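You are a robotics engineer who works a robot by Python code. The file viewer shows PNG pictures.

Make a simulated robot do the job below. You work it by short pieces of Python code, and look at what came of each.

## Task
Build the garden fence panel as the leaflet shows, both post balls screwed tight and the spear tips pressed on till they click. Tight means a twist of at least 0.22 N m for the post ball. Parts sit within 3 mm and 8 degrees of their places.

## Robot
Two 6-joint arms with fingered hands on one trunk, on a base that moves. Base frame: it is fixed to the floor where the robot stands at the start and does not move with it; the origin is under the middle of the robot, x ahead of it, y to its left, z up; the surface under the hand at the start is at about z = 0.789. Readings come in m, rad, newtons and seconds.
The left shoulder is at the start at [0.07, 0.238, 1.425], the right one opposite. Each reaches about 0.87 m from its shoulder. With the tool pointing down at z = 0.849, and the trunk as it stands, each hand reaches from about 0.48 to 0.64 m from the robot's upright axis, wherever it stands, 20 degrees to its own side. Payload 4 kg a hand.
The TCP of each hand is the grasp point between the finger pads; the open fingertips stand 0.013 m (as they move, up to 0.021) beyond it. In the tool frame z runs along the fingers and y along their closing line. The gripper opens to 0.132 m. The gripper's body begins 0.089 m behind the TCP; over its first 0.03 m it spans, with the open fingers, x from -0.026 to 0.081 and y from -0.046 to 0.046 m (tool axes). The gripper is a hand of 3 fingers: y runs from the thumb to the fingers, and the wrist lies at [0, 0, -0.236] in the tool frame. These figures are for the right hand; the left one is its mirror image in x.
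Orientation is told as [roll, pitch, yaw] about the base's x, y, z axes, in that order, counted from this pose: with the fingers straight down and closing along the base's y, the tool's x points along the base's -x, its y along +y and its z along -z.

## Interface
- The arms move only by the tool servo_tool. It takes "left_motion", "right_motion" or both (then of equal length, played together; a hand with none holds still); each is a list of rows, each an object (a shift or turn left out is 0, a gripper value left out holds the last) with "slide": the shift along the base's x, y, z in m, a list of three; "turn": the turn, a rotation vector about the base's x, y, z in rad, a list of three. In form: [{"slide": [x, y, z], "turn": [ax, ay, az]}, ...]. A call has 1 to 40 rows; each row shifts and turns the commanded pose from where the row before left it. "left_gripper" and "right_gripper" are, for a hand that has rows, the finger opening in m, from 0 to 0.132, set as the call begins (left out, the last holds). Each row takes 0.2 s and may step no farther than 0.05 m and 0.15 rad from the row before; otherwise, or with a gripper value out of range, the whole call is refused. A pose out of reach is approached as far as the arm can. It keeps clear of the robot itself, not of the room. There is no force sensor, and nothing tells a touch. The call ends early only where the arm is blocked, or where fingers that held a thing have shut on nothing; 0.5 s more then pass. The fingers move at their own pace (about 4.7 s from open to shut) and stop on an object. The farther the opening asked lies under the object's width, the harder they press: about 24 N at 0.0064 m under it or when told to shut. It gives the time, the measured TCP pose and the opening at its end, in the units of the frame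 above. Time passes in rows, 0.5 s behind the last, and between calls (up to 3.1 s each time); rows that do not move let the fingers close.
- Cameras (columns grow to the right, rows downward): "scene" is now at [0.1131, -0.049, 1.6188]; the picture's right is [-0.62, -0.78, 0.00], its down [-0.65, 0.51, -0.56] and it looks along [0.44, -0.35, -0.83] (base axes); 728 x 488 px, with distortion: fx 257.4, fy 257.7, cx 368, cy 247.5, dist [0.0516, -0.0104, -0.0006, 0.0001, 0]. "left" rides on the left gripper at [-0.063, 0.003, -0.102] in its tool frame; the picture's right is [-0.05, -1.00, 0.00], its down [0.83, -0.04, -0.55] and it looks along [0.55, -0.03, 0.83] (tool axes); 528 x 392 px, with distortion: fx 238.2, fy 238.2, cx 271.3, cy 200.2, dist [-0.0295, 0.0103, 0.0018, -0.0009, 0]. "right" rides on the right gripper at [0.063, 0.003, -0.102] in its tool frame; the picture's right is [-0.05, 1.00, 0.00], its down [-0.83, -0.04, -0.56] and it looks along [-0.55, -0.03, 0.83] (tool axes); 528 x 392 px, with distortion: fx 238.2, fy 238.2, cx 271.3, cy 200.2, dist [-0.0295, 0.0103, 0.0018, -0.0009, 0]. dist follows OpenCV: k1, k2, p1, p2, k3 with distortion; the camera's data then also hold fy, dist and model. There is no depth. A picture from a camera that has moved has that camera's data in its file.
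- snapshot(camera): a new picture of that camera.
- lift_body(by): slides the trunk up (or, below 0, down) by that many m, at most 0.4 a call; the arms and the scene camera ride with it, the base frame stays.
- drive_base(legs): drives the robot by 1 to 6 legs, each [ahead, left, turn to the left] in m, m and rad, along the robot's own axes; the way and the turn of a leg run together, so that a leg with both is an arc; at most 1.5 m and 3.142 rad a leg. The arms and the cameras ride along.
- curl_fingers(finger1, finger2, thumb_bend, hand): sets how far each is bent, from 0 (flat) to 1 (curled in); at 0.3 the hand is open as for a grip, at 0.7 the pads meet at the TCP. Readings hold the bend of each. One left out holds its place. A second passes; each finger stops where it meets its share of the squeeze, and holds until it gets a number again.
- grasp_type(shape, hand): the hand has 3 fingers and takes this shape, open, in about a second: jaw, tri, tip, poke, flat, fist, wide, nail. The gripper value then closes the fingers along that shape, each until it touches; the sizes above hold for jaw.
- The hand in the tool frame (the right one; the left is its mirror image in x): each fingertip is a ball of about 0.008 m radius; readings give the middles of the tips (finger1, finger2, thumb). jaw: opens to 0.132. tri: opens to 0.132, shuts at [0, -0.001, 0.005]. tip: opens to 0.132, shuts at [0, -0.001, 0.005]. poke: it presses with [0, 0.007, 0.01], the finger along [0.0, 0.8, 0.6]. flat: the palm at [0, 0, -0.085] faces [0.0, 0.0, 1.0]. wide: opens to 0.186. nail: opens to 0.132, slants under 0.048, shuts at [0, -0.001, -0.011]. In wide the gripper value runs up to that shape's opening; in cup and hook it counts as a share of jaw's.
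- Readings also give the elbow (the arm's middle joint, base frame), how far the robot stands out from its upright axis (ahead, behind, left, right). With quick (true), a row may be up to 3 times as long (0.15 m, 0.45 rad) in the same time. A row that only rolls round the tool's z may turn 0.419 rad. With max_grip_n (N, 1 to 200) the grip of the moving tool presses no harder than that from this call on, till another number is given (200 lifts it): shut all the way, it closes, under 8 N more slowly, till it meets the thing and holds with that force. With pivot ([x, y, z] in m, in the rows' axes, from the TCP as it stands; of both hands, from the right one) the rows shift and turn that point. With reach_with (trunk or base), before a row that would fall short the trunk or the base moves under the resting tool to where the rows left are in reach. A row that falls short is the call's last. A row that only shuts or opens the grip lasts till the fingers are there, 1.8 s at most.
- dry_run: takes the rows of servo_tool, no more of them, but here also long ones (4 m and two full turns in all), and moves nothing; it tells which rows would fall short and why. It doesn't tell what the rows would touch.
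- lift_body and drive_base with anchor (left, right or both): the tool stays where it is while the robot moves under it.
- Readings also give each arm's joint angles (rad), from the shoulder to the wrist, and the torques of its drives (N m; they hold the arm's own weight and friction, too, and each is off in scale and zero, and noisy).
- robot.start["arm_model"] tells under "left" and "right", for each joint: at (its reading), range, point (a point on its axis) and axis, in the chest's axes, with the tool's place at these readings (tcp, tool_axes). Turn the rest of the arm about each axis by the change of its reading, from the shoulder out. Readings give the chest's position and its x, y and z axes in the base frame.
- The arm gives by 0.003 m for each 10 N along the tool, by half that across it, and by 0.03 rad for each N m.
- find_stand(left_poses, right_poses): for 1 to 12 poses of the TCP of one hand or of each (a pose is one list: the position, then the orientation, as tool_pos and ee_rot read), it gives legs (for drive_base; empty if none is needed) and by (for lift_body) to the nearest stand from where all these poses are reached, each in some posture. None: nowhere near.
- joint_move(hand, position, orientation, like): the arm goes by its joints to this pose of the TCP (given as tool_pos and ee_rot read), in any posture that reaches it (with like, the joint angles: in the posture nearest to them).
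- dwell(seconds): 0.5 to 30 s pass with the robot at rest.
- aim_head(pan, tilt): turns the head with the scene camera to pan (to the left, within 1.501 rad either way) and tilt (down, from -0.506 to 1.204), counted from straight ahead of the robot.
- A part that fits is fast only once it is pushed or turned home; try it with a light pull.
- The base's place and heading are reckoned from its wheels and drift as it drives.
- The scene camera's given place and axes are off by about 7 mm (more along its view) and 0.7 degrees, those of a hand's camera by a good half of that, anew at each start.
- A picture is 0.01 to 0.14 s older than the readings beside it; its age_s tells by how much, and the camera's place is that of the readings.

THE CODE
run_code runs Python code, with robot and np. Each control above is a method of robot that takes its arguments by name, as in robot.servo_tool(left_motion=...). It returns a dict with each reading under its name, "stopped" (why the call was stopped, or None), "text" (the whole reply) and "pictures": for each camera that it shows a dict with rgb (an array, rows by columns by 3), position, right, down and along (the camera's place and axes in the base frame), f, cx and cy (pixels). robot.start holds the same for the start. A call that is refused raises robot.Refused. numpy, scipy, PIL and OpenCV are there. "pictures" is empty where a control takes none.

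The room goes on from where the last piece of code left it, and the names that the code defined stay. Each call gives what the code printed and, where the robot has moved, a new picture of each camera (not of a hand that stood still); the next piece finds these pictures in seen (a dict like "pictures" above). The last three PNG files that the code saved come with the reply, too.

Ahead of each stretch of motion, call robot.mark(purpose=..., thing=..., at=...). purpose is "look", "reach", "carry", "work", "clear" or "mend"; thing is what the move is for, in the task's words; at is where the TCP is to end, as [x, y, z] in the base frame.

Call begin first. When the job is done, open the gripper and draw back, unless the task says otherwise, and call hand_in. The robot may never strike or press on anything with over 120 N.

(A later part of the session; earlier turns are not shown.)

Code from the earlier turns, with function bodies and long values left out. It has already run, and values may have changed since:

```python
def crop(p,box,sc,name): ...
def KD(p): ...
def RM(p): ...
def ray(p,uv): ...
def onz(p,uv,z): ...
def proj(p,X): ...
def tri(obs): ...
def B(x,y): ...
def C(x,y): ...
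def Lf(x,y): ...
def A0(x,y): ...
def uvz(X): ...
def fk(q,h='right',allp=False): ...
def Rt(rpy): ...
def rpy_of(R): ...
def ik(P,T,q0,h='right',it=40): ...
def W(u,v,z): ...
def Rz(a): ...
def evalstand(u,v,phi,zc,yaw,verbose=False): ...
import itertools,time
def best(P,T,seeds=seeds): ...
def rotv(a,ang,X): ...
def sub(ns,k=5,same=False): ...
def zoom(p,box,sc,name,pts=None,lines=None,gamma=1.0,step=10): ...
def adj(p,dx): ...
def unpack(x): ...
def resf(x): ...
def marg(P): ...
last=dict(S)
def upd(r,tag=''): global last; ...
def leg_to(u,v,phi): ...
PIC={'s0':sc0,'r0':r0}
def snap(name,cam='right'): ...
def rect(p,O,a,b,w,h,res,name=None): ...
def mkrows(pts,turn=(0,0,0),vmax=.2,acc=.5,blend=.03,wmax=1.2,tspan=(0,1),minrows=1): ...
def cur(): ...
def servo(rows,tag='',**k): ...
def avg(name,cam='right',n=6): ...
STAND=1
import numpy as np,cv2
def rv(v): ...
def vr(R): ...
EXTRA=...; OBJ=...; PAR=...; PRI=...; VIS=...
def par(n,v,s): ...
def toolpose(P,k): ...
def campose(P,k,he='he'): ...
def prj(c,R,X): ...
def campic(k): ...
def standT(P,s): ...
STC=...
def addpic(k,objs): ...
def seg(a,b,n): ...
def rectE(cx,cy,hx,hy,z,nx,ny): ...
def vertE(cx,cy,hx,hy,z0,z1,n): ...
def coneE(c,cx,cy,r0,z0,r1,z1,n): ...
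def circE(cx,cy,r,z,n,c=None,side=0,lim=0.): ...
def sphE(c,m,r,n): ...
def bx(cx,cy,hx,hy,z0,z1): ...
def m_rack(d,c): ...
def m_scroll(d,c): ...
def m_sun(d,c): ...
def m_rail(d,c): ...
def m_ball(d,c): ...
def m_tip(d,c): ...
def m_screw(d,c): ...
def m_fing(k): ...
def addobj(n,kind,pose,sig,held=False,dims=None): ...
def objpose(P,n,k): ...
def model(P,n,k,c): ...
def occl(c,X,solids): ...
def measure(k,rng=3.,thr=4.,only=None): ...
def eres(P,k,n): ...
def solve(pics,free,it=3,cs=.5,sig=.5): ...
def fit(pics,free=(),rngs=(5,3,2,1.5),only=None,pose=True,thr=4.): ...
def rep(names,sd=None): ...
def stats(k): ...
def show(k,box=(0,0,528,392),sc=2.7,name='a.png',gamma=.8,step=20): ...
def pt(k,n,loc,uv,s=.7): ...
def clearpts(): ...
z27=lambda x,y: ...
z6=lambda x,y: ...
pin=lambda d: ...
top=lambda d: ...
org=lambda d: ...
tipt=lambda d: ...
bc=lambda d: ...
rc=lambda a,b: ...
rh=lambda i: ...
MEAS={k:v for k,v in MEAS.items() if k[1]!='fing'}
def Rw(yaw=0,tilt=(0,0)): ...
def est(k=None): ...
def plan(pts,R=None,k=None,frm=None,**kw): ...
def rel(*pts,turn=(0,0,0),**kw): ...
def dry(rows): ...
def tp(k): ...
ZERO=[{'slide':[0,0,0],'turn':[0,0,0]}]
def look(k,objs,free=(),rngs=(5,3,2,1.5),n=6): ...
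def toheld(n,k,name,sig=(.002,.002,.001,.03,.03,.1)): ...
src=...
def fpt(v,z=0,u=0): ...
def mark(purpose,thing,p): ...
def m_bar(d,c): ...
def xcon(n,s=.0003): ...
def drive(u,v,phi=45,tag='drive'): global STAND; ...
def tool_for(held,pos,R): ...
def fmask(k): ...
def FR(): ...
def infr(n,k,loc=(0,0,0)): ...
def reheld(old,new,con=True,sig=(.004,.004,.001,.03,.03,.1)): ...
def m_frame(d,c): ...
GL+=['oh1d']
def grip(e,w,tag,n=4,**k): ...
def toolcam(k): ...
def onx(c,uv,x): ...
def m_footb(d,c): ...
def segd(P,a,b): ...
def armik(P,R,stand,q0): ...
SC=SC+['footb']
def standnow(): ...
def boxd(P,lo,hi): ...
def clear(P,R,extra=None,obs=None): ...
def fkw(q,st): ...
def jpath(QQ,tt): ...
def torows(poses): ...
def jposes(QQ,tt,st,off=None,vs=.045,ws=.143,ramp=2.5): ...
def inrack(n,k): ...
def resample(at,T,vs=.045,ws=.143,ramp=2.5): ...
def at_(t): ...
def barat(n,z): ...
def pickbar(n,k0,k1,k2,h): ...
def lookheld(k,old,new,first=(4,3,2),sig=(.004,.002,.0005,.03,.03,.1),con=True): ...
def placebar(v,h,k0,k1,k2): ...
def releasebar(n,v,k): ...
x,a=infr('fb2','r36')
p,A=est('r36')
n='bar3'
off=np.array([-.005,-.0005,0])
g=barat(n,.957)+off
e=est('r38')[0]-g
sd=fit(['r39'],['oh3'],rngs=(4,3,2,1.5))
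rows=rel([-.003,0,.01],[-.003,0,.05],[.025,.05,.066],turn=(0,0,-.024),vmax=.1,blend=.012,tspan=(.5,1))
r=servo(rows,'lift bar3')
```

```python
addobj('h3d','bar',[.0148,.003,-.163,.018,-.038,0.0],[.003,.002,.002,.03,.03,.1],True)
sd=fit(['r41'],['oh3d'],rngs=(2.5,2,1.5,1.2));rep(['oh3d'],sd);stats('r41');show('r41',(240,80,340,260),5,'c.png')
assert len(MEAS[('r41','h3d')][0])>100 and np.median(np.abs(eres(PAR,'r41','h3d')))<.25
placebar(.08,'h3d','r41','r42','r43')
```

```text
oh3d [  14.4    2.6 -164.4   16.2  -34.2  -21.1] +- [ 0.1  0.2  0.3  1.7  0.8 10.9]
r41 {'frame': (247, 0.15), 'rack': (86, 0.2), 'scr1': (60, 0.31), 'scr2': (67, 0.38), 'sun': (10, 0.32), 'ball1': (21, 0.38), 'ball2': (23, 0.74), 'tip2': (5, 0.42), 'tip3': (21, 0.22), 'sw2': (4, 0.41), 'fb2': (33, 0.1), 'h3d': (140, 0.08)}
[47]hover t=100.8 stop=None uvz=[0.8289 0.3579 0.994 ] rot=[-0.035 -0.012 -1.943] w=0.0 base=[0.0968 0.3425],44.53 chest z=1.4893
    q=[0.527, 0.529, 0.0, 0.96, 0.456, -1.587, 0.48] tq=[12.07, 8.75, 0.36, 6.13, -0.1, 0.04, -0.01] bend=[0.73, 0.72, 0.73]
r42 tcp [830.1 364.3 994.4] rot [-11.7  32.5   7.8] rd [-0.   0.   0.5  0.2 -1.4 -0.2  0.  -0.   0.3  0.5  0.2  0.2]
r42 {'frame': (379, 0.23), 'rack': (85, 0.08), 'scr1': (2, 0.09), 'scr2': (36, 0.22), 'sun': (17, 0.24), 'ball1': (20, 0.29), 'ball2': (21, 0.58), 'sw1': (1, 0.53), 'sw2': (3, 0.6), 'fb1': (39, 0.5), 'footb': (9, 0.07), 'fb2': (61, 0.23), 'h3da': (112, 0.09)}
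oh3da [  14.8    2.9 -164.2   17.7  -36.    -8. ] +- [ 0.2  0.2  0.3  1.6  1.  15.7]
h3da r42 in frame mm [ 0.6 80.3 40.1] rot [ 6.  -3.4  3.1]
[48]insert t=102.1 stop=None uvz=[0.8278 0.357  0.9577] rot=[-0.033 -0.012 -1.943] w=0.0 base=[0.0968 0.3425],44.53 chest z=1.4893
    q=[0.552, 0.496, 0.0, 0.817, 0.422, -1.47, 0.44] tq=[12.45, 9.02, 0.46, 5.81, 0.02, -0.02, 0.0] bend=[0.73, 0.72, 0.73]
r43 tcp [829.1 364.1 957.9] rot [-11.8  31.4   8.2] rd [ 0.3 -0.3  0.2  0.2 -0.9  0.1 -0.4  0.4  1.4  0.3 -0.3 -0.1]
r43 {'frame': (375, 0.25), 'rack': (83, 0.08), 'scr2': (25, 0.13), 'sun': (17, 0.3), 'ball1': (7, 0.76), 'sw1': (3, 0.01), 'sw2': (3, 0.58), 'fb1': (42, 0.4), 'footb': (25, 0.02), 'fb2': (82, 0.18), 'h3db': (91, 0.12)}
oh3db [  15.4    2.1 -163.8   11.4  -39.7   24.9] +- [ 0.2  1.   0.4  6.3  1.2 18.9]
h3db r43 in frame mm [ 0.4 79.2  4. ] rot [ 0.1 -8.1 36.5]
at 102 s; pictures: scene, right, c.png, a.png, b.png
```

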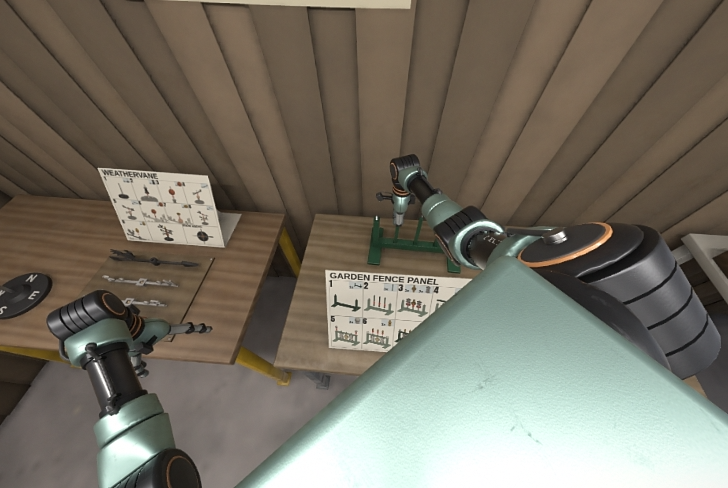

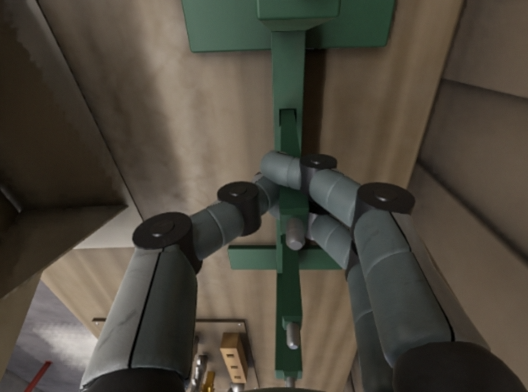

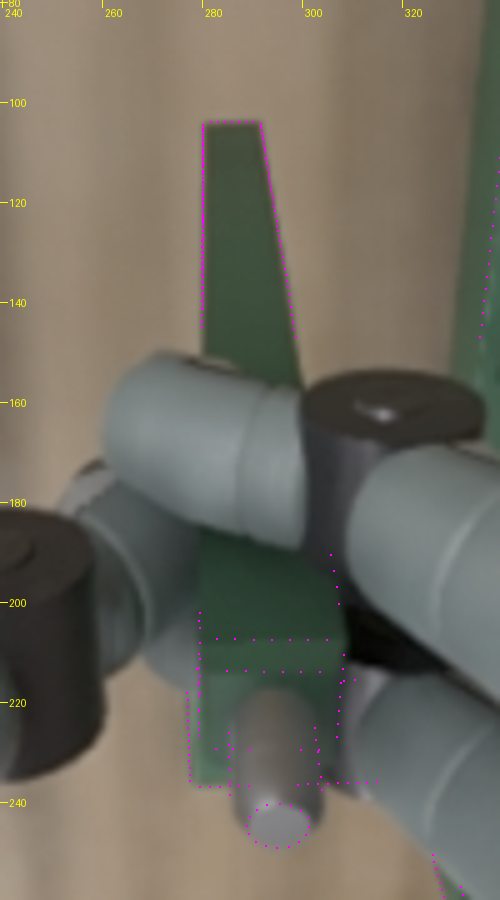

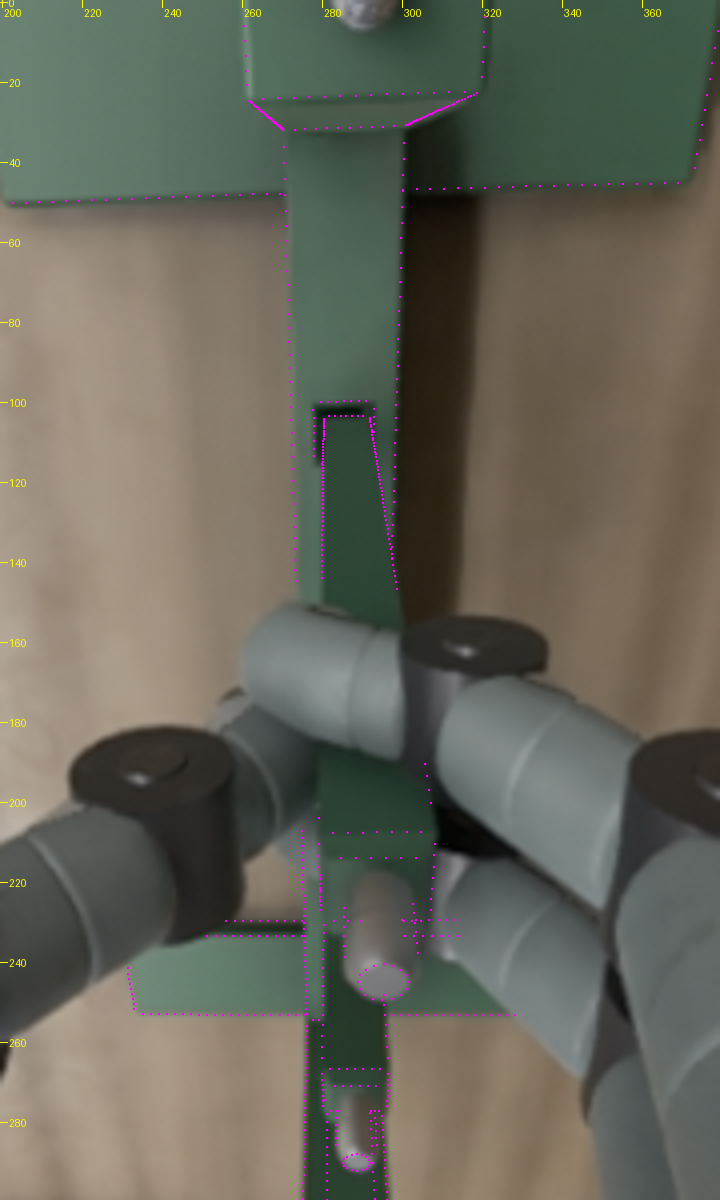

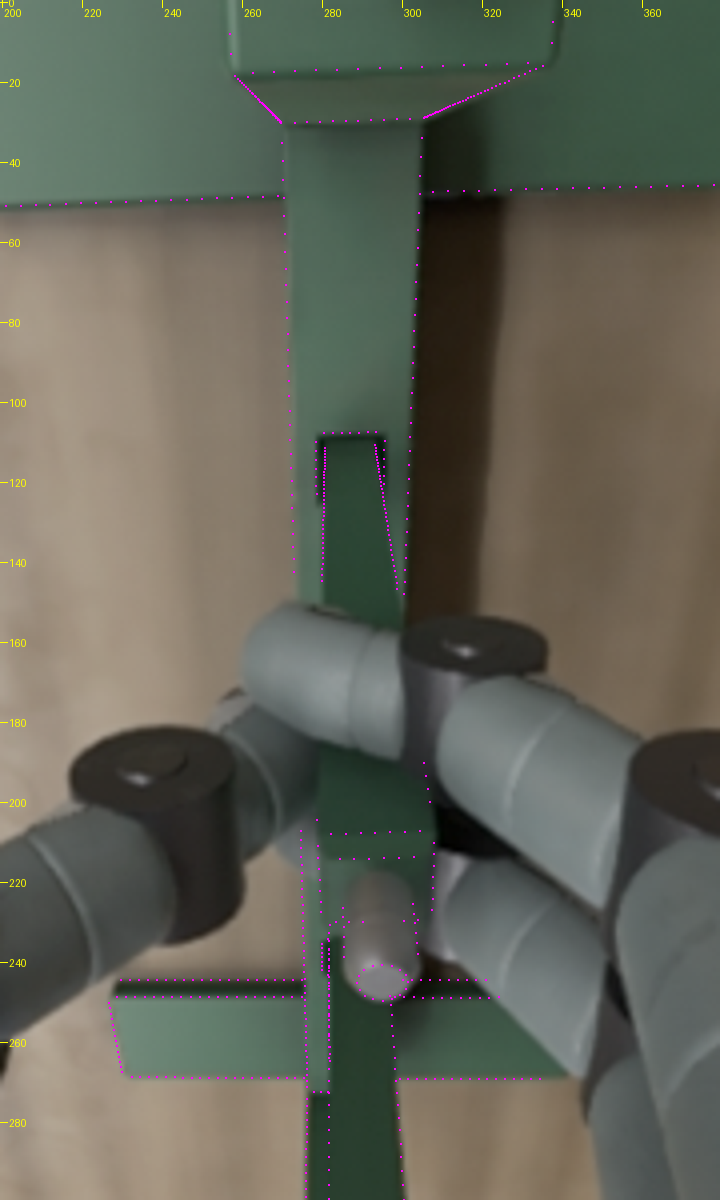

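```python
mark('clear','bar in the frame',est()[0]+[-.1,0,.07])
r=upd(robot.curl_fingers(finger1=0.58,thumb_bend=.66,hand='right'),'unwedge');print(r['right_fingertips'])
r=servo(ZERO,'open',right_gripper=.04);print(r['right_fingertips'])
```

```text
[49]unwedge t=103.1 stop=None uvz=[0.8277 0.3577 0.9579] rot=[-0.033 -0.012 -1.943] w=0.0129 base=[0.0968 0.3425],44.53 chest z=1.4888
    q=[0.552, 0.496, 0.0, 0.819, 0.424, -1.473, 0.44] tq=[11.81, 8.87, 0.2, 5.46, -0.12, 0.04, -0.12] bend=[0.69, 0.7, 0.66]
[[0.0128, 0.0103, 0.0036], [-0.0119, 0.0082, 0.0046], [-0.0004, -0.0152, 0.0042]]
[50]open t=104.8 stop=None uvz=[0.8278 0.3576 0.9574] rot=[-0.033 -0.012 -1.943] w=0.0433 base=[0.097  0.3425],44.53 chest z=1.4888
    q=[0.553, 0.496, 0.0, 0.815, 0.422, -1.47, 0.44] tq=[12.46, 8.5, 0.43, 5.33, -0.07, -0.01, -0.06] bend=[0.57, 0.57, 0.57]
[[0.0127, 0.03, 0.0051], [-0.012, 0.03, 0.0055], [-0.0002, -0.0286, 0.0038]]
at 105 s; pictures: scene, right
```

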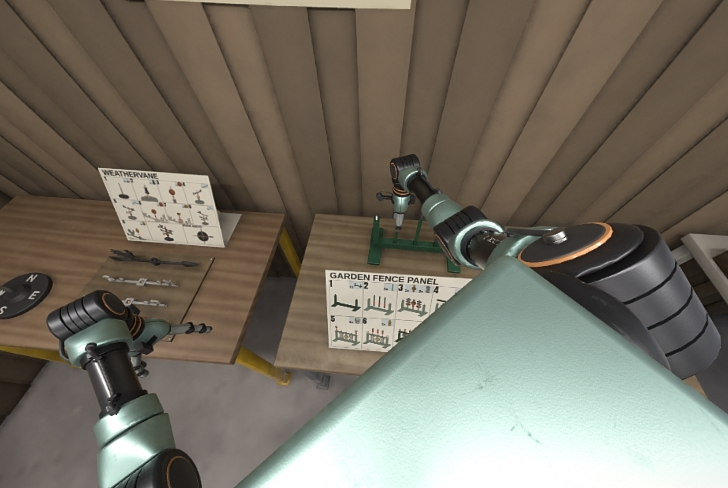

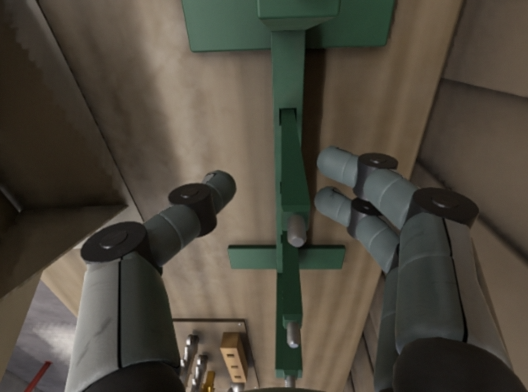

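```python
n='fb3';addobj(n,'bar',np.r_[fpt(.08,.0038)-[0,0,PAR['z0'][0]],0,0,0],[.0007,.0007,.006,.03,.03,.1]);SC.append(n)
look('r44',SC+['fing'],['o'+n],rngs=(8,5,3,2,1.5));x,a=infr(n,'r44');infr(n,'r44',(0,0,.205));show('r44',(180,0,400,392),3.2,'b.png')
assert x[2]<.007 and last['right_width']>.035
p,A=est('r44')
mark('reach','first scroll ornament',np.r_[PAR['oscr1'][:2],.89])
rows=plan([p+[.006,0,.068],[.71,.325,1.03]],Rw(.02),'r44',tspan=(.3,1),blend=.012);assert dry(rows);servo(rows,'clear bar3')
drive(.095,-.11)
look('r45',SC+['fing'],rngs=(8,6,4,3,2,1.5));rep(['S%d'%STAND])
zoom(PIC['r26'],(300,10,528,290),4.5,'a.png',gamma=.8);zoom(PIC['r1'],(130,100,320,230),7,'c.png',gamma=.8)
```

```text
r44 tcp [829.  363.8 958.5] rot [-11.6  30.6   7.7] rd [-0.1 -0.3  1.4  0.3 -1.3  0.1  0.2  0.4  0.4  0.4  0.5 -0.1]
r44 {'frame': (457, 0.26), 'rack': (83, 0.07), 'scr1': (56, 0.09), 'scr2': (28, 0.11), 'sun': (17, 0.3), 'ball1': (8, 0.68), 'sw2': (4, 0.85), 'fb1': (54, 0.45), 'footb': (37, 0.15), 'fb2': (78, 0.23), 'fb3': (174, 0.07), 'fing': (46, 0.44)}
ofb3 [839.  365.    9.   -2.   -4.1 -12.8] +- [0.1 0.6 0.5 4.1 0.8 5.6]
fb3 r44 in frame mm [ 0.  79.9  9. ] rot [-2.  -4.1 -9.4]
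fb3 r44 in frame mm [ -0.8  80.3 214. ] rot [-2.  -4.1 -9.4]
Traceback (most recent call last):
  File "code65", line 4, in <module>
    assert x[2]<.007 and last['right_width']>.035
           ^^^^^^^^^^^^^^^^^^^^^^^^^^^^^^^^^^^^^^
AssertionError
at 105 s; pictures: b.png
```

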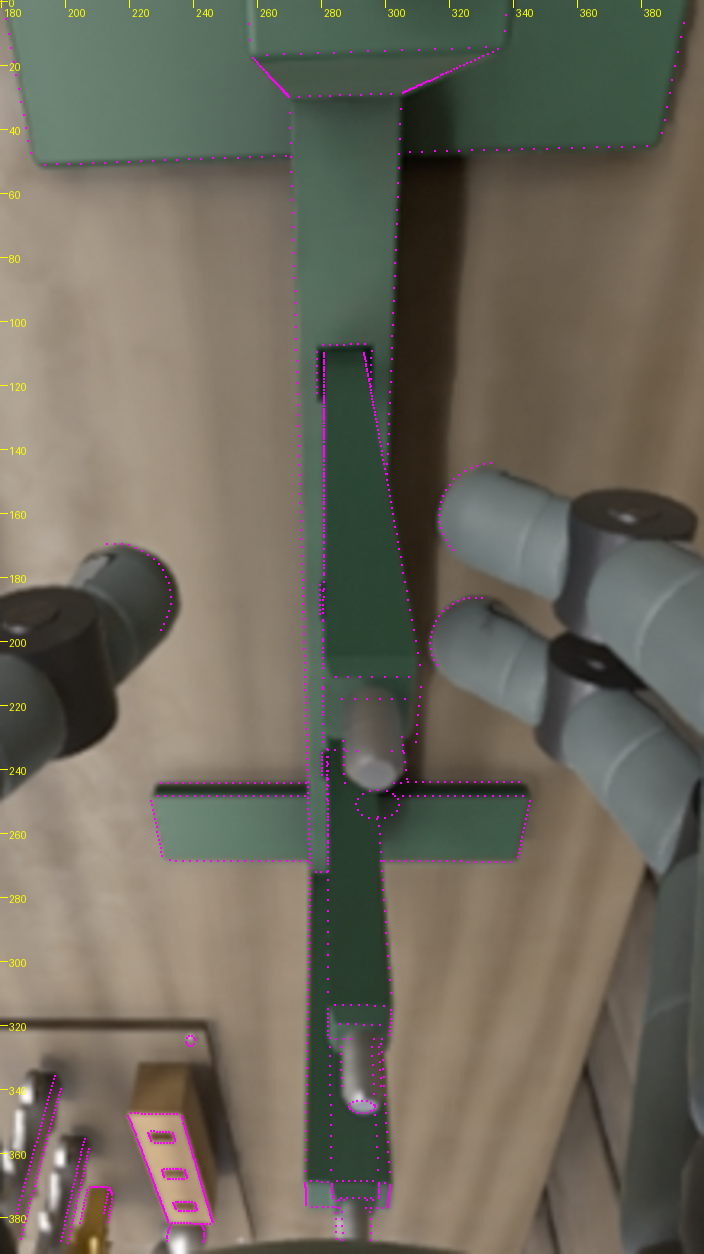

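```python
PAR['ofb3']=PRI['ofb3'][0].copy()
sd=fit(['r44'],['ofb3'],rngs=(2.5,2,1.5));infr('fb3','r44');infr('fb3','r44',(0,0,.205))
for k in ('r39','r40'): VIS[k]=[n for n in VIS[k]];PIC[k]['skip']=['h3','h3c']
for k in ('r11','r36','r44'): PIC[k]['skip']=['fing']
K1=['r0','r1','r2','r3','r4','r5','r7','r8','r9','r11','r12','r13','r16','r17','r18','r19','r20','r23','r24','r26','r27','r29','r33','r36','r37','r38','r41','r42','r44']
par('dsun',PAR['dscroll'].copy(),.002);OBJ['sun']=('sun','dsun',False)
for n in('ball1','ball2'):PRI['o'+n][1][2]=1e-5
GL2=[g for g in GL if g not in('oh1',)]+['dsun','ofb1','ofb2','ofb3','olb','obar2r','dfootb','oh2c','oh2m','oh3d','oh3da']
OBJ['footb']=('footb','dfootb',False)
for k in K1:
    if 'footb' in VIS[k]: PIC[k]['skip']=PIC[k].get('skip',[])+['footb']
t0=time.time();sd=fit(K1,GL2,rngs=(2.2,1.5,1.2),thr=2.5);print(time.time()-t0)
PAR['ofootb']=PAR['oframe'].copy()
rep(GL2,sd);rep(['S%d'%s for s in STC])
print(np.std([EXTRA['rd'+k][1](PAR) for k in K1],0))
for n in('fb1','fb2','fb3'):infr(n,None);infr(n,None,(0,0,.2048))
show('r19',(300,0,528,392),3,'a.png');show('r38',(20,0,330,300),4,'b.png');show('r26',(290,10,528,290),4.2,'c.png')
```

```text
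fb3 r44 in frame mm [ 0.  79.9  4.7] rot [-3.  -4.1 -8.8]
fb3 r44 in frame mm [ -0.8  80.5 209.7] rot [-3.  -4.1 -8.8]
53.44546627998352
he [ -0.9  -1.9  -2.8   0.1   3.4 -10.3] +- [0.1 0.  0.2 0.4 0.4 0.3]
hn [-0.7  0.4  0.4  0.2 -0.3  0.5] +- [0.2 0.2 0.2 0.5 0.5 0.4]
z0 [789.8] +- [0.2]
dfing [7.7 8.7] +- [0.1 0.1]
oframe [838.4 285.   -0.   -0.    0.   -4.1] +- [0.3 0.4 0.  0.  0.  0.7]
orack [ 716.  -210.9   -0.    -0.    -0.    21.1] +- [0.4 0.4 0.  0.  0.  0.8]
obar1 [ 714.9 -151.2    0.    -0.7   -0.5   29.9] +- [0.4 0.4 0.  1.  0.8 7. ]
obar2 [ 716.1 -211.1    0.    -0.2   -0.1   29. ] +- [0.4 0.4 0.  1.  0.6 4.9]
obar3 [ 717.1 -271.1    0.    -0.7    0.8   -6.3] +- [0.4 0.4 0.  1.  0.5 3.1]
oscr1 [ 624.3 -143.     0.    -0.    -0.    24.3] +- [0.3 0.3 0.  0.  0.  2.5]
oscr2 [ 626.5 -242.9   -0.     0.    -0.    18.3] +- [0.4 0.4 0.  0.  0.  2.9]
osun [ 628.9 -342.6   -0.    -0.    -0.    26.4] +- [0.4 0.4 0.  0.  0.  4.9]
orail [ 457.5 -276.7   21.2   -0.     0.    21.6] +- [0.4 0.4 0.1 0.  0.  0.7]
oball1 [ 707.6 -354.4    0.    -0.     0.    -0. ] +- [0.4 0.4 0.  0.  0.  0. ]
oball2 [ 681.1 -423.9   -0.    -0.     0.    -0. ] +- [0.5 0.4 0.  0.  0.  0. ]
otip1 [ 534.2 -125.     0.     0.     0.     0. ] +- [0.3 0.4 0.  0.  0.  0. ]
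otip2 [ 535.3 -184.9    0.    -0.     0.     0. ] +- [0.4 0.4 0.  0.  0.  0. ]
otip3 [ 536.6 -244.9    0.    -0.     0.     0. ] +- [0.4 0.4 0.  0.  0.  0. ]
osw1 [407.9 -92.6   1.    0.   -0.    0. ] +- [0.4 0.4 0.  0.  0.  0. ]
osw2 [737.3 -85.1   1.    0.   -0.   -0. ] +- [0.3 0.4 0.  0.  0.  0. ]
dscroll [  9.4   7.4 124.1] +- [0.  0.  0.1]
drail [ 14.9 174.9  12.   80.  160.    8.8   6.6] +- [0.  0.1 4.  0.1 0.1 0.  0. ]
dframe [ 79.9 159.9  11.  165.5  38.   94.7  24.3   2.    8.2   3.7 186.2  14. ] +- [0.1 0.1 0.  0.2 0.2 0.1 0.  0.2 0.  0.1 0.3 0. ]
dball [16.6 26.9] +- [0.1 0.2]
dscrew [3.1] +- [0.1]
dbar [  6.  189.6   3.5 204.8   3.2   0.9   5.4   2.3] +- [0.  0.2 0.  0.2 0.1 0.1 0.2 0. ]
drack [18.1 94.9 34.6 60.   8.6] +- [0.  0.1 0.1 0.1 0. ]
dtip [12.4 29.6  2.3 61.1  9.8] +- [0.  0.1 0.1 0.2 0.1]
oh1b [   6.5   -0.3 -165.5   -2.9    7.     6.4] +- [0.1 0.3 0.4 1.8 0.7 9.6]
oh1c [   7.2   -0.9 -165.5   -6.     3.2   14.2] +- [0.1 0.2 0.4 1.7 0.7 8.1]
oh1d [   7.4   -0.6 -165.5   -4.4    2.5   12.4] +- [0.1 0.2 0.4 1.7 0.7 8.6]
dsun [  9.2   6.3 123.8] +- [0.  0.1 0.1]
ofb1 [838.2 205.2   3.6   2.4  -1.4 -21.1] +- [0.3 0.4 0.2 1.6 0.5 4. ]
ofb2 [839.1 285.1   3.3   3.5  -5.   12.5] +- [0.4 0.5 0.3 3.  0.9 6.5]
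ofb3 [838.7 364.8   4.1  -0.3  -3.5 -11.7] +- [0.4 0.6 0.5 4.3 0.8 5.6]
olb [  744.6   252.1    -2.6 -1480.5   312.4  -239.2] +- [0.4 0.5 0.2 2.4 3.  3.2]
obar2r [ 715.4 -152.    -0.    -4.2   -0.6   -2.7] +- [0.4 0.6 0.  3.1 0.7 8.5]
dfootb [-4.] +- [4.]
oh2c [   1.6   -6.4 -166.5  -43.     5.9 -284.3] +- [0.1 0.2 0.4 1.7 0.8 6.4]
oh2m [  11.2    1.2 -165.6    7.8    1.1   47.2] +- [0.1 0.2 0.3 1.7 0.7 9.7]
oh3d [  14.3    2.7 -164.2   17.1  -33.8  -24.5] +- [0.1 0.2 0.4 1.8 0.7 8. ]
oh3da [  14.7    3.1 -164.1   18.8  -35.6   -9.9] +- [ 0.2  0.2  0.3  1.7  1.1 15.3]
S0 [-0.  0.  0.] +- 
S1 [0.6 1.4 0.5] +- 
S2 [1.6 2.9 2.1] +- 
S3 [1.5 1.9 3.3] +- 
S4 [2.2 0.  2.2] +- 
S5 [ 1.7 -0.   2.8] +- 
S6 [ 1.2  0.9 -0.4] +- 
S7 [0.6 3.5 1.4] +- 
S8 [3.9 4.2 3.9] +- 
S9 [1.5 5.5 4. ] +- 
[0.5801 0.6896 0.7945 0.6029 0.649  0.507  0.4376 0.5459 0.6382 0.4705 0.5293 0.4464]
fb1 None in frame mm [  0.1 -79.8   3.6] rot [  2.4  -1.4 -17. ]
fb1 None in frame mm [ -0.2 -80.3 208.4] rot [  2.4  -1.4 -17. ]
fb2 None in frame mm [0.7 0.1 3.3] rot [ 3.5 -4.9 16.6]
fb2 None in frame mm [ -0.3  -0.6 208.1] rot [ 3.5 -4.9 16.6]
fb3 None in frame mm [-0.  79.8  4.1] rot [-0.3 -3.5 -7.6]
fb3 None in frame mm [ -0.8  79.8 208.9] rot [-0.3 -3.5 -7.6]
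at 105 s; pictures: a.png, b.png, c.png
```

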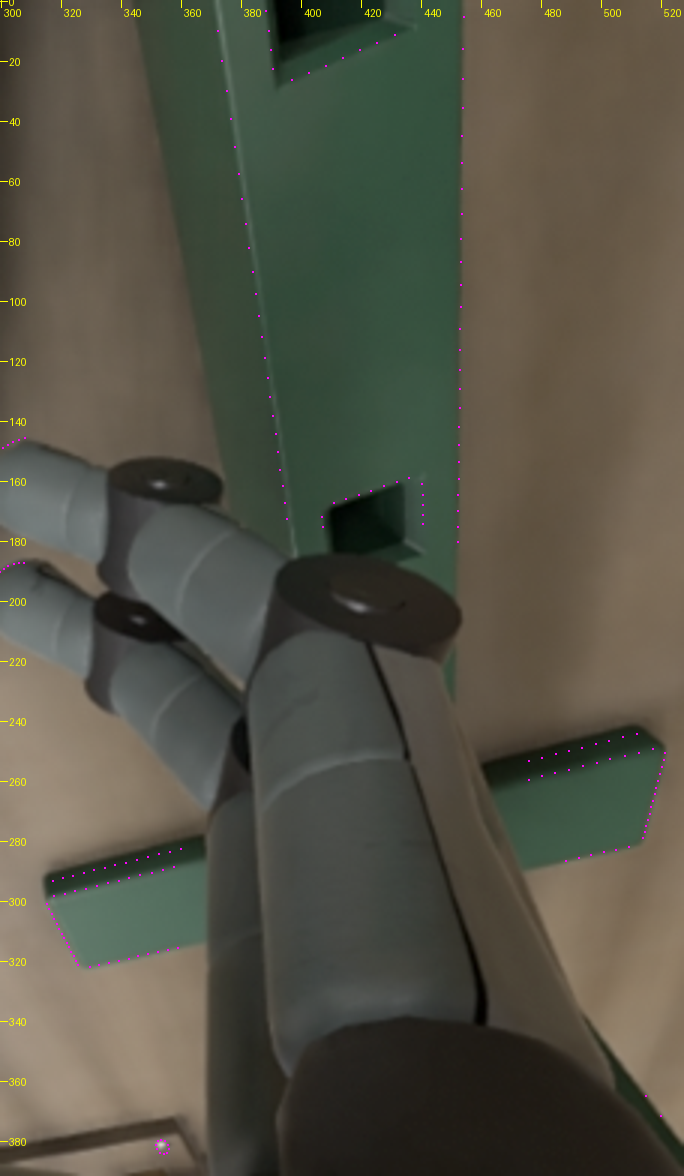

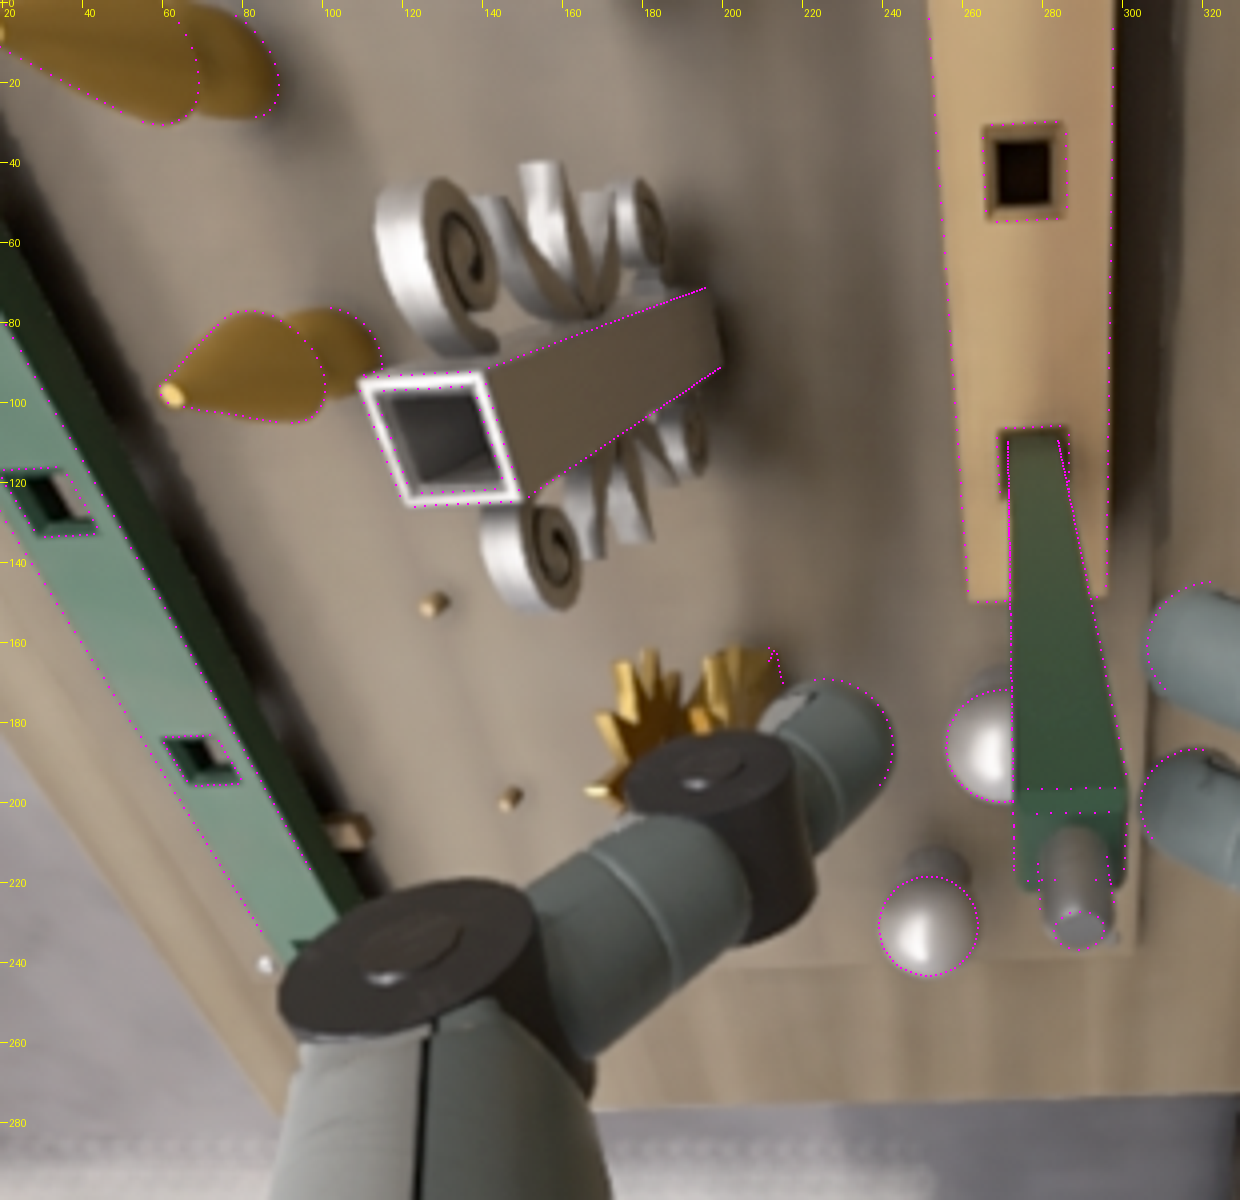

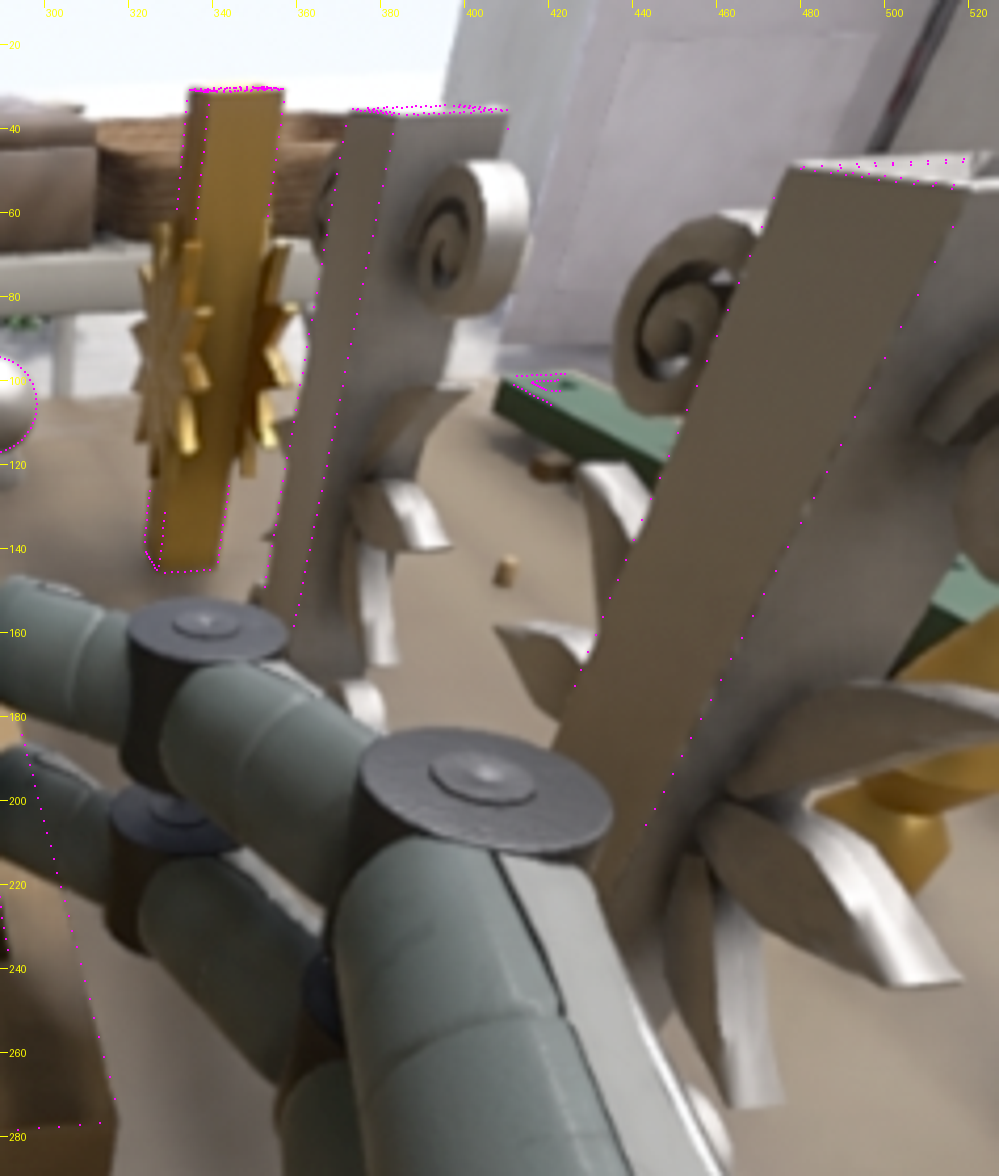

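```python
PAR['dfootb'][0]=-.0078
import re
a0=src.index('def addpic');a1=src.index('def seg(')
exec(src[a0:a1].replace('/.0008','/.0006').replace('/.0011','/.0007').replace('/.0018','/.0011'))
p,A=est('r44')
mark('reach','first scroll ornament',np.r_[PAR['oscr1'][:2],.90])
rows=plan([p+[.006,0,.068],[.71,.33,1.03]],Rw(.02),'r44',tspan=(.3,1),blend=.012);assert dry(rows);servo(rows,'clear bar3')
drive(.10,-.11)
look('r45',SC+['fing'],rngs=(8,6,4,3,2,1.5));rep(['S%d'%STAND])
g=np.r_[PAR['oscr1'][:2],.899]+[-.0003,0,0]
rows=plan([g+[0,0,.075],g],Rw(PAR['oscr1'][5]),'r45',vmax=.15,blend=.035);assert dry(rows);servo(rows,'down scr1')
look('r46',SC+['fing'],rngs=(4,3,2,1.5));e=est('r46')[0]-g;print(e*1000);show('r46')
```

```text
[51]clear bar3 t=106.8 stop=None uvz=[0.7065 0.3232 1.0302] rot=[-0.001 -0.002 -1.925] w=0.0414 base=[0.0969 0.3425],44.53 chest z=1.4885
    q=[-0.003, 0.742, 0.0, 1.737, 0.749, -1.689, 0.871] tq=[7.17, 9.66, 0.2, 4.05, -0.15, -0.01, -0.17] bend=[0.58, 0.58, 0.57]
[52]drive t=110.0 stop=None uvz=[ 0.7088 -0.1154  1.0291] rot=[-0.002  0.    -1.92 ] w=0.0414 base=[ 0.1034 -0.098 ],44.88 chest z=1.4895
    q=[0.0, 0.738, 0.0, 1.731, 0.745, -1.691, 0.867] tq=[7.3, 10.06, 0.17, 4.38, -0.13, -0.11, -0.07] bend=[0.58, 0.58, 0.57]
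r45 tcp [ 710.2 -110.4 1029.3] rot [-0.3  3.1 28.7] rd [ 0.1  0.   0.3 -0.2  1.  -0.5 -0.1 -0.1 -1.5 -1.1 -0.4  0.5]
r45 {'rack': (211, 0.09), 'scr1': (110, 0.2), 'scr2': (45, 0.32), 'sun': (73, 0.24), 'rail': (206, 0.09), 'ball1': (26, 0.27), 'ball2': (27, 0.44), 'tip1': (44, 0.18), 'tip2': (41, 0.11), 'tip3': (34, 0.11), 'sw1': (9, 0.31), 'sw2': (10, 0.23), 'fing': (53, 0.74)}
S10 [1.3 5.  3.2] +- 
[53]down scr1 t=112.2 stop=None uvz=[ 0.6205 -0.1449  0.8992] rot=[-0.002 -0.002 -1.92 ] w=0.0414 base=[ 0.1034 -0.098 ],44.88 chest z=1.4881
    q=[-0.271, 0.541, 0.0, 1.686, 0.527, -1.401, 0.819] tq=[3.51, 7.29, 0.3, 4.88, -0.12, -0.11, -0.05] bend=[0.58, 0.58, 0.57]
r46 tcp [ 622.  -140.6  899.1] rot [-1.4  2.5 29. ] rd [-0.2 -0.  -0.2  0.5  0.5 -0.9  0.2  0.  -0.1  0.5 -0.1  0.9]
r46 {'rack': (116, 0.22), 'scr1': (123, 0.24), 'scr2': (129, 0.42), 'sun': (68, 0.2), 'rail': (172, 0.08), 'ball1': (56, 0.59), 'ball2': (50, 0.54), 'tip1': (65, 0.32), 'tip2': (42, 0.22), 'tip3': (27, 0.14), 'sw1': (6, 0.42), 'sw2': (10, 0.49), 'fing': (54, 0.66)}
[-1.9818  2.4259  0.0562]
at 112 s; pictures: scene, right, left, a.png
```

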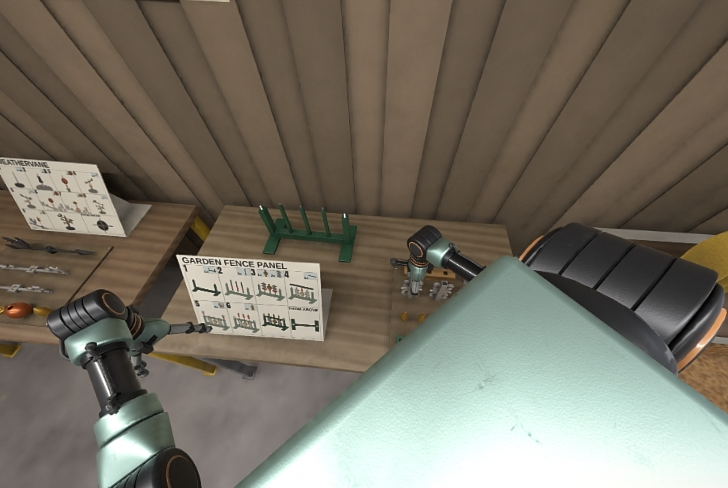

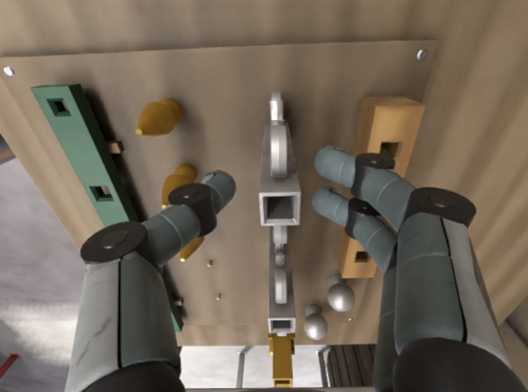

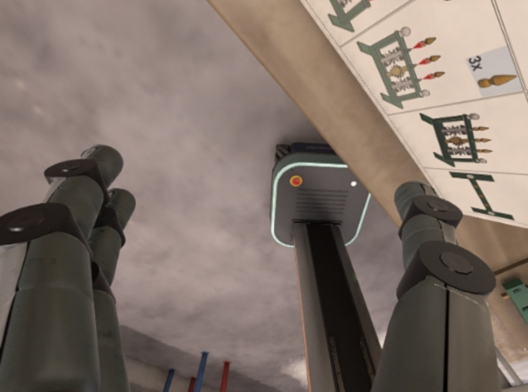

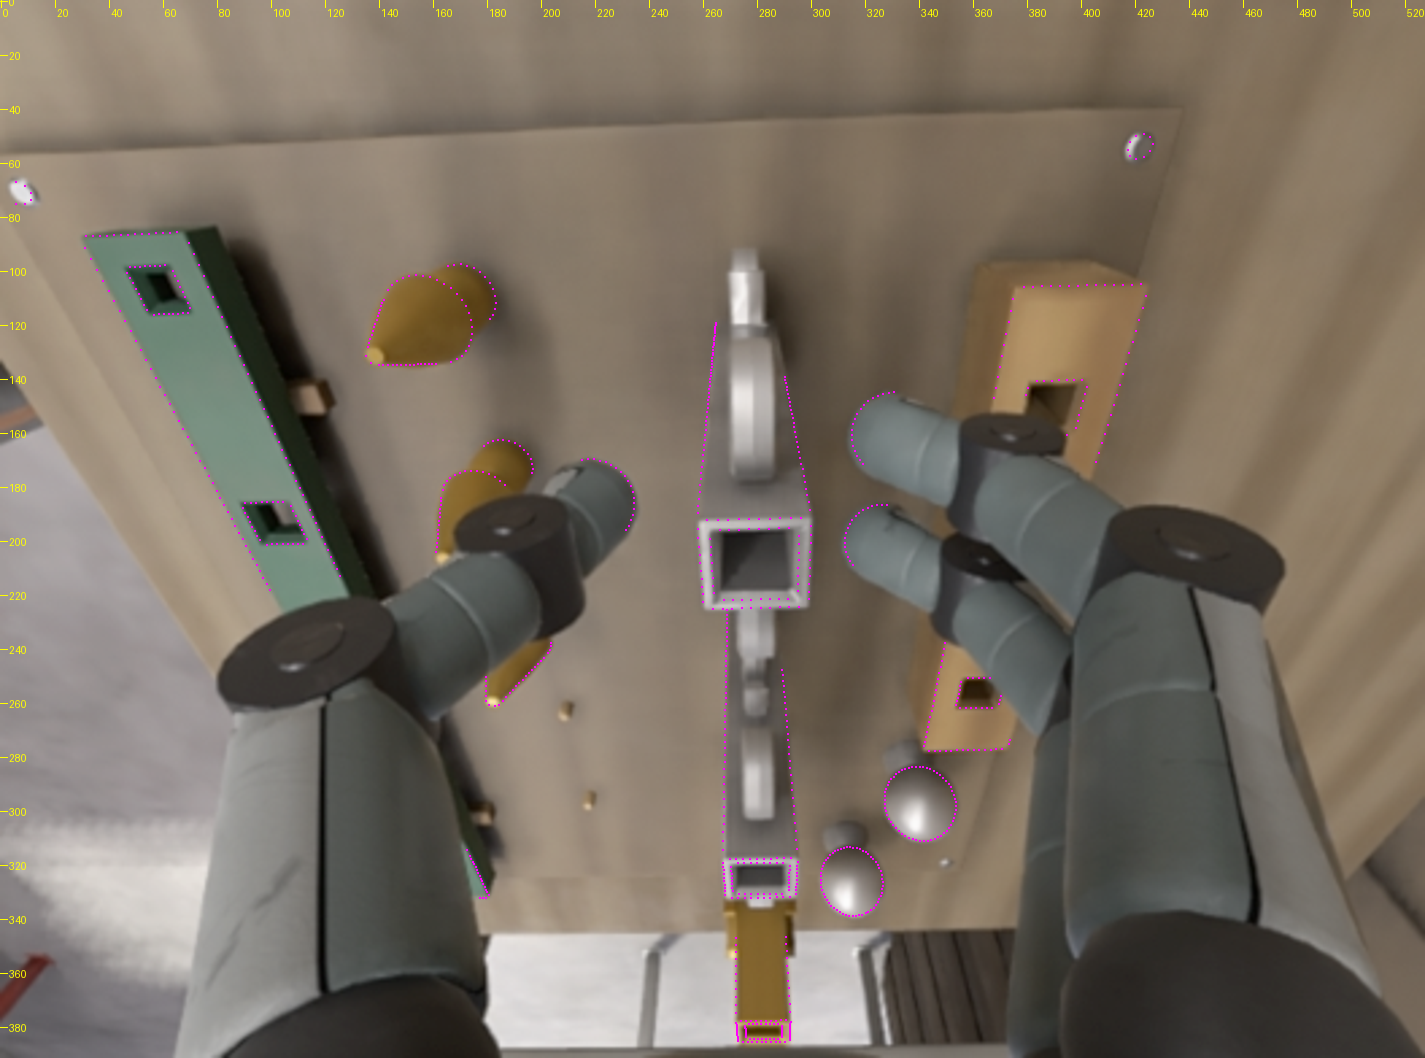

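```python
def m_scroll(d,c):
    h,hi,L=d[:3];xs=PAR['dsx'][0]
    return rectE(0,0,h,h,L,10,10)+rectE(0,0,hi,hi,L,8,8)+vertE(0,0,h,h,0,L,50)+rectE(0,0,h,h,0,12,12)+[seg([-.0035,xs,.018],[.0035,xs,.018],5)*[1,1,1,1,1,1,float(abs(c[0])<.03 and .04<c[1]<.09 and c[2]<.26)]],[bx(0,0,h,h,0,L),bx(0,0,.0032,.027,.008,L-.008)]
par('dsx',[.033],.003)
c=campic('r46');X=onz(c,z27(745,248.5),PAR['z0'][0]+.018);p,R=objpose(PAR,'scr1',None);PAR['dsx'][0]=(R.T@(X-p))[1];print(PAR['dsx'])
measure('r46',1.5);ii=MEAS[('r46','scr1')][0];res_=eres(PAR,'r46','scr1');N_=len(model(PAR,'scr1','r46',c['position'])[0]);print(res_[ii>=N_-5],res_[(ii>=N_-53)&(ii<N_-5)])
grip([e[0],e[1],0],0.0,'grip scr1',n=6,max_grip_n=12)
def took(n,k,h,sig=(.002,.002,.0007,.03,.03,.1)):
    SC.remove(n);avg(k);addpic(k,SC);fit([k],rngs=(3,2,1.5));toheld(n,k,h,sig);VIS[k].append(h)
    sd=fit([k],['o'+h],rngs=(3,2,1.5));tp(k);rep(['o'+h],sd);stats(k)
took('scr1','r47','s1');show('r47',(200,70,360,260),6)
```

```text
[0.034]
[ 0.0282 -0.0799 -0.022  -0.0707 -0.1386] [-1.353  -1.0555 -1.064 ]
[54]grip scr1 t=114.1 stop=None uvz=[ 0.6236 -0.1499  0.8994] rot=[-0.002 -0.002 -1.92 ] w=0.0143 base=[ 0.1034 -0.098 ],44.88 chest z=1.4881
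    q=[-0.272, 0.553, 0.0, 1.679, 0.539, -1.393, 0.817] tq=[3.53, 7.79, 0.31, 5.48, 0.01, -0.05, 0.0] bend=[0.66, 0.67, 0.65]
[[0.0123, 0.014, 0.0054], [-0.0118, 0.0127, 0.0046], [-0.0002, -0.0159, 0.0029]]
os1 [  -0.4    1.1 -108.9    1.7   -2.2   -4.4] +- 
r47 tcp [ 625.  -143.9  898.7] rot [-1.4  2.4 28.6] rd [-0.9  0.4 -1.2  0.5  0.4 -0.8  1.1 -0.5  1.   0.9 -0.4  1. ]
os1 [  -2.2    1.5 -109.5    6.4   15.7   58.7] +- [ 0.2  0.2  0.4  2.4  2.1 12.5]
r47 {'rack': (88, 0.21), 'scr2': (147, 0.36), 'sun': (72, 0.18), 'rail': (164, 0.09), 'ball1': (42, 0.34), 'ball2': (50, 0.46), 'tip1': (67, 0.31), 'tip2': (68, 0.2), 'sw1': (2, 0.48), 'sw2': (10, 0.37), 's1': (84, 0.23)}
at 114 s; pictures: scene, right, a.png
```

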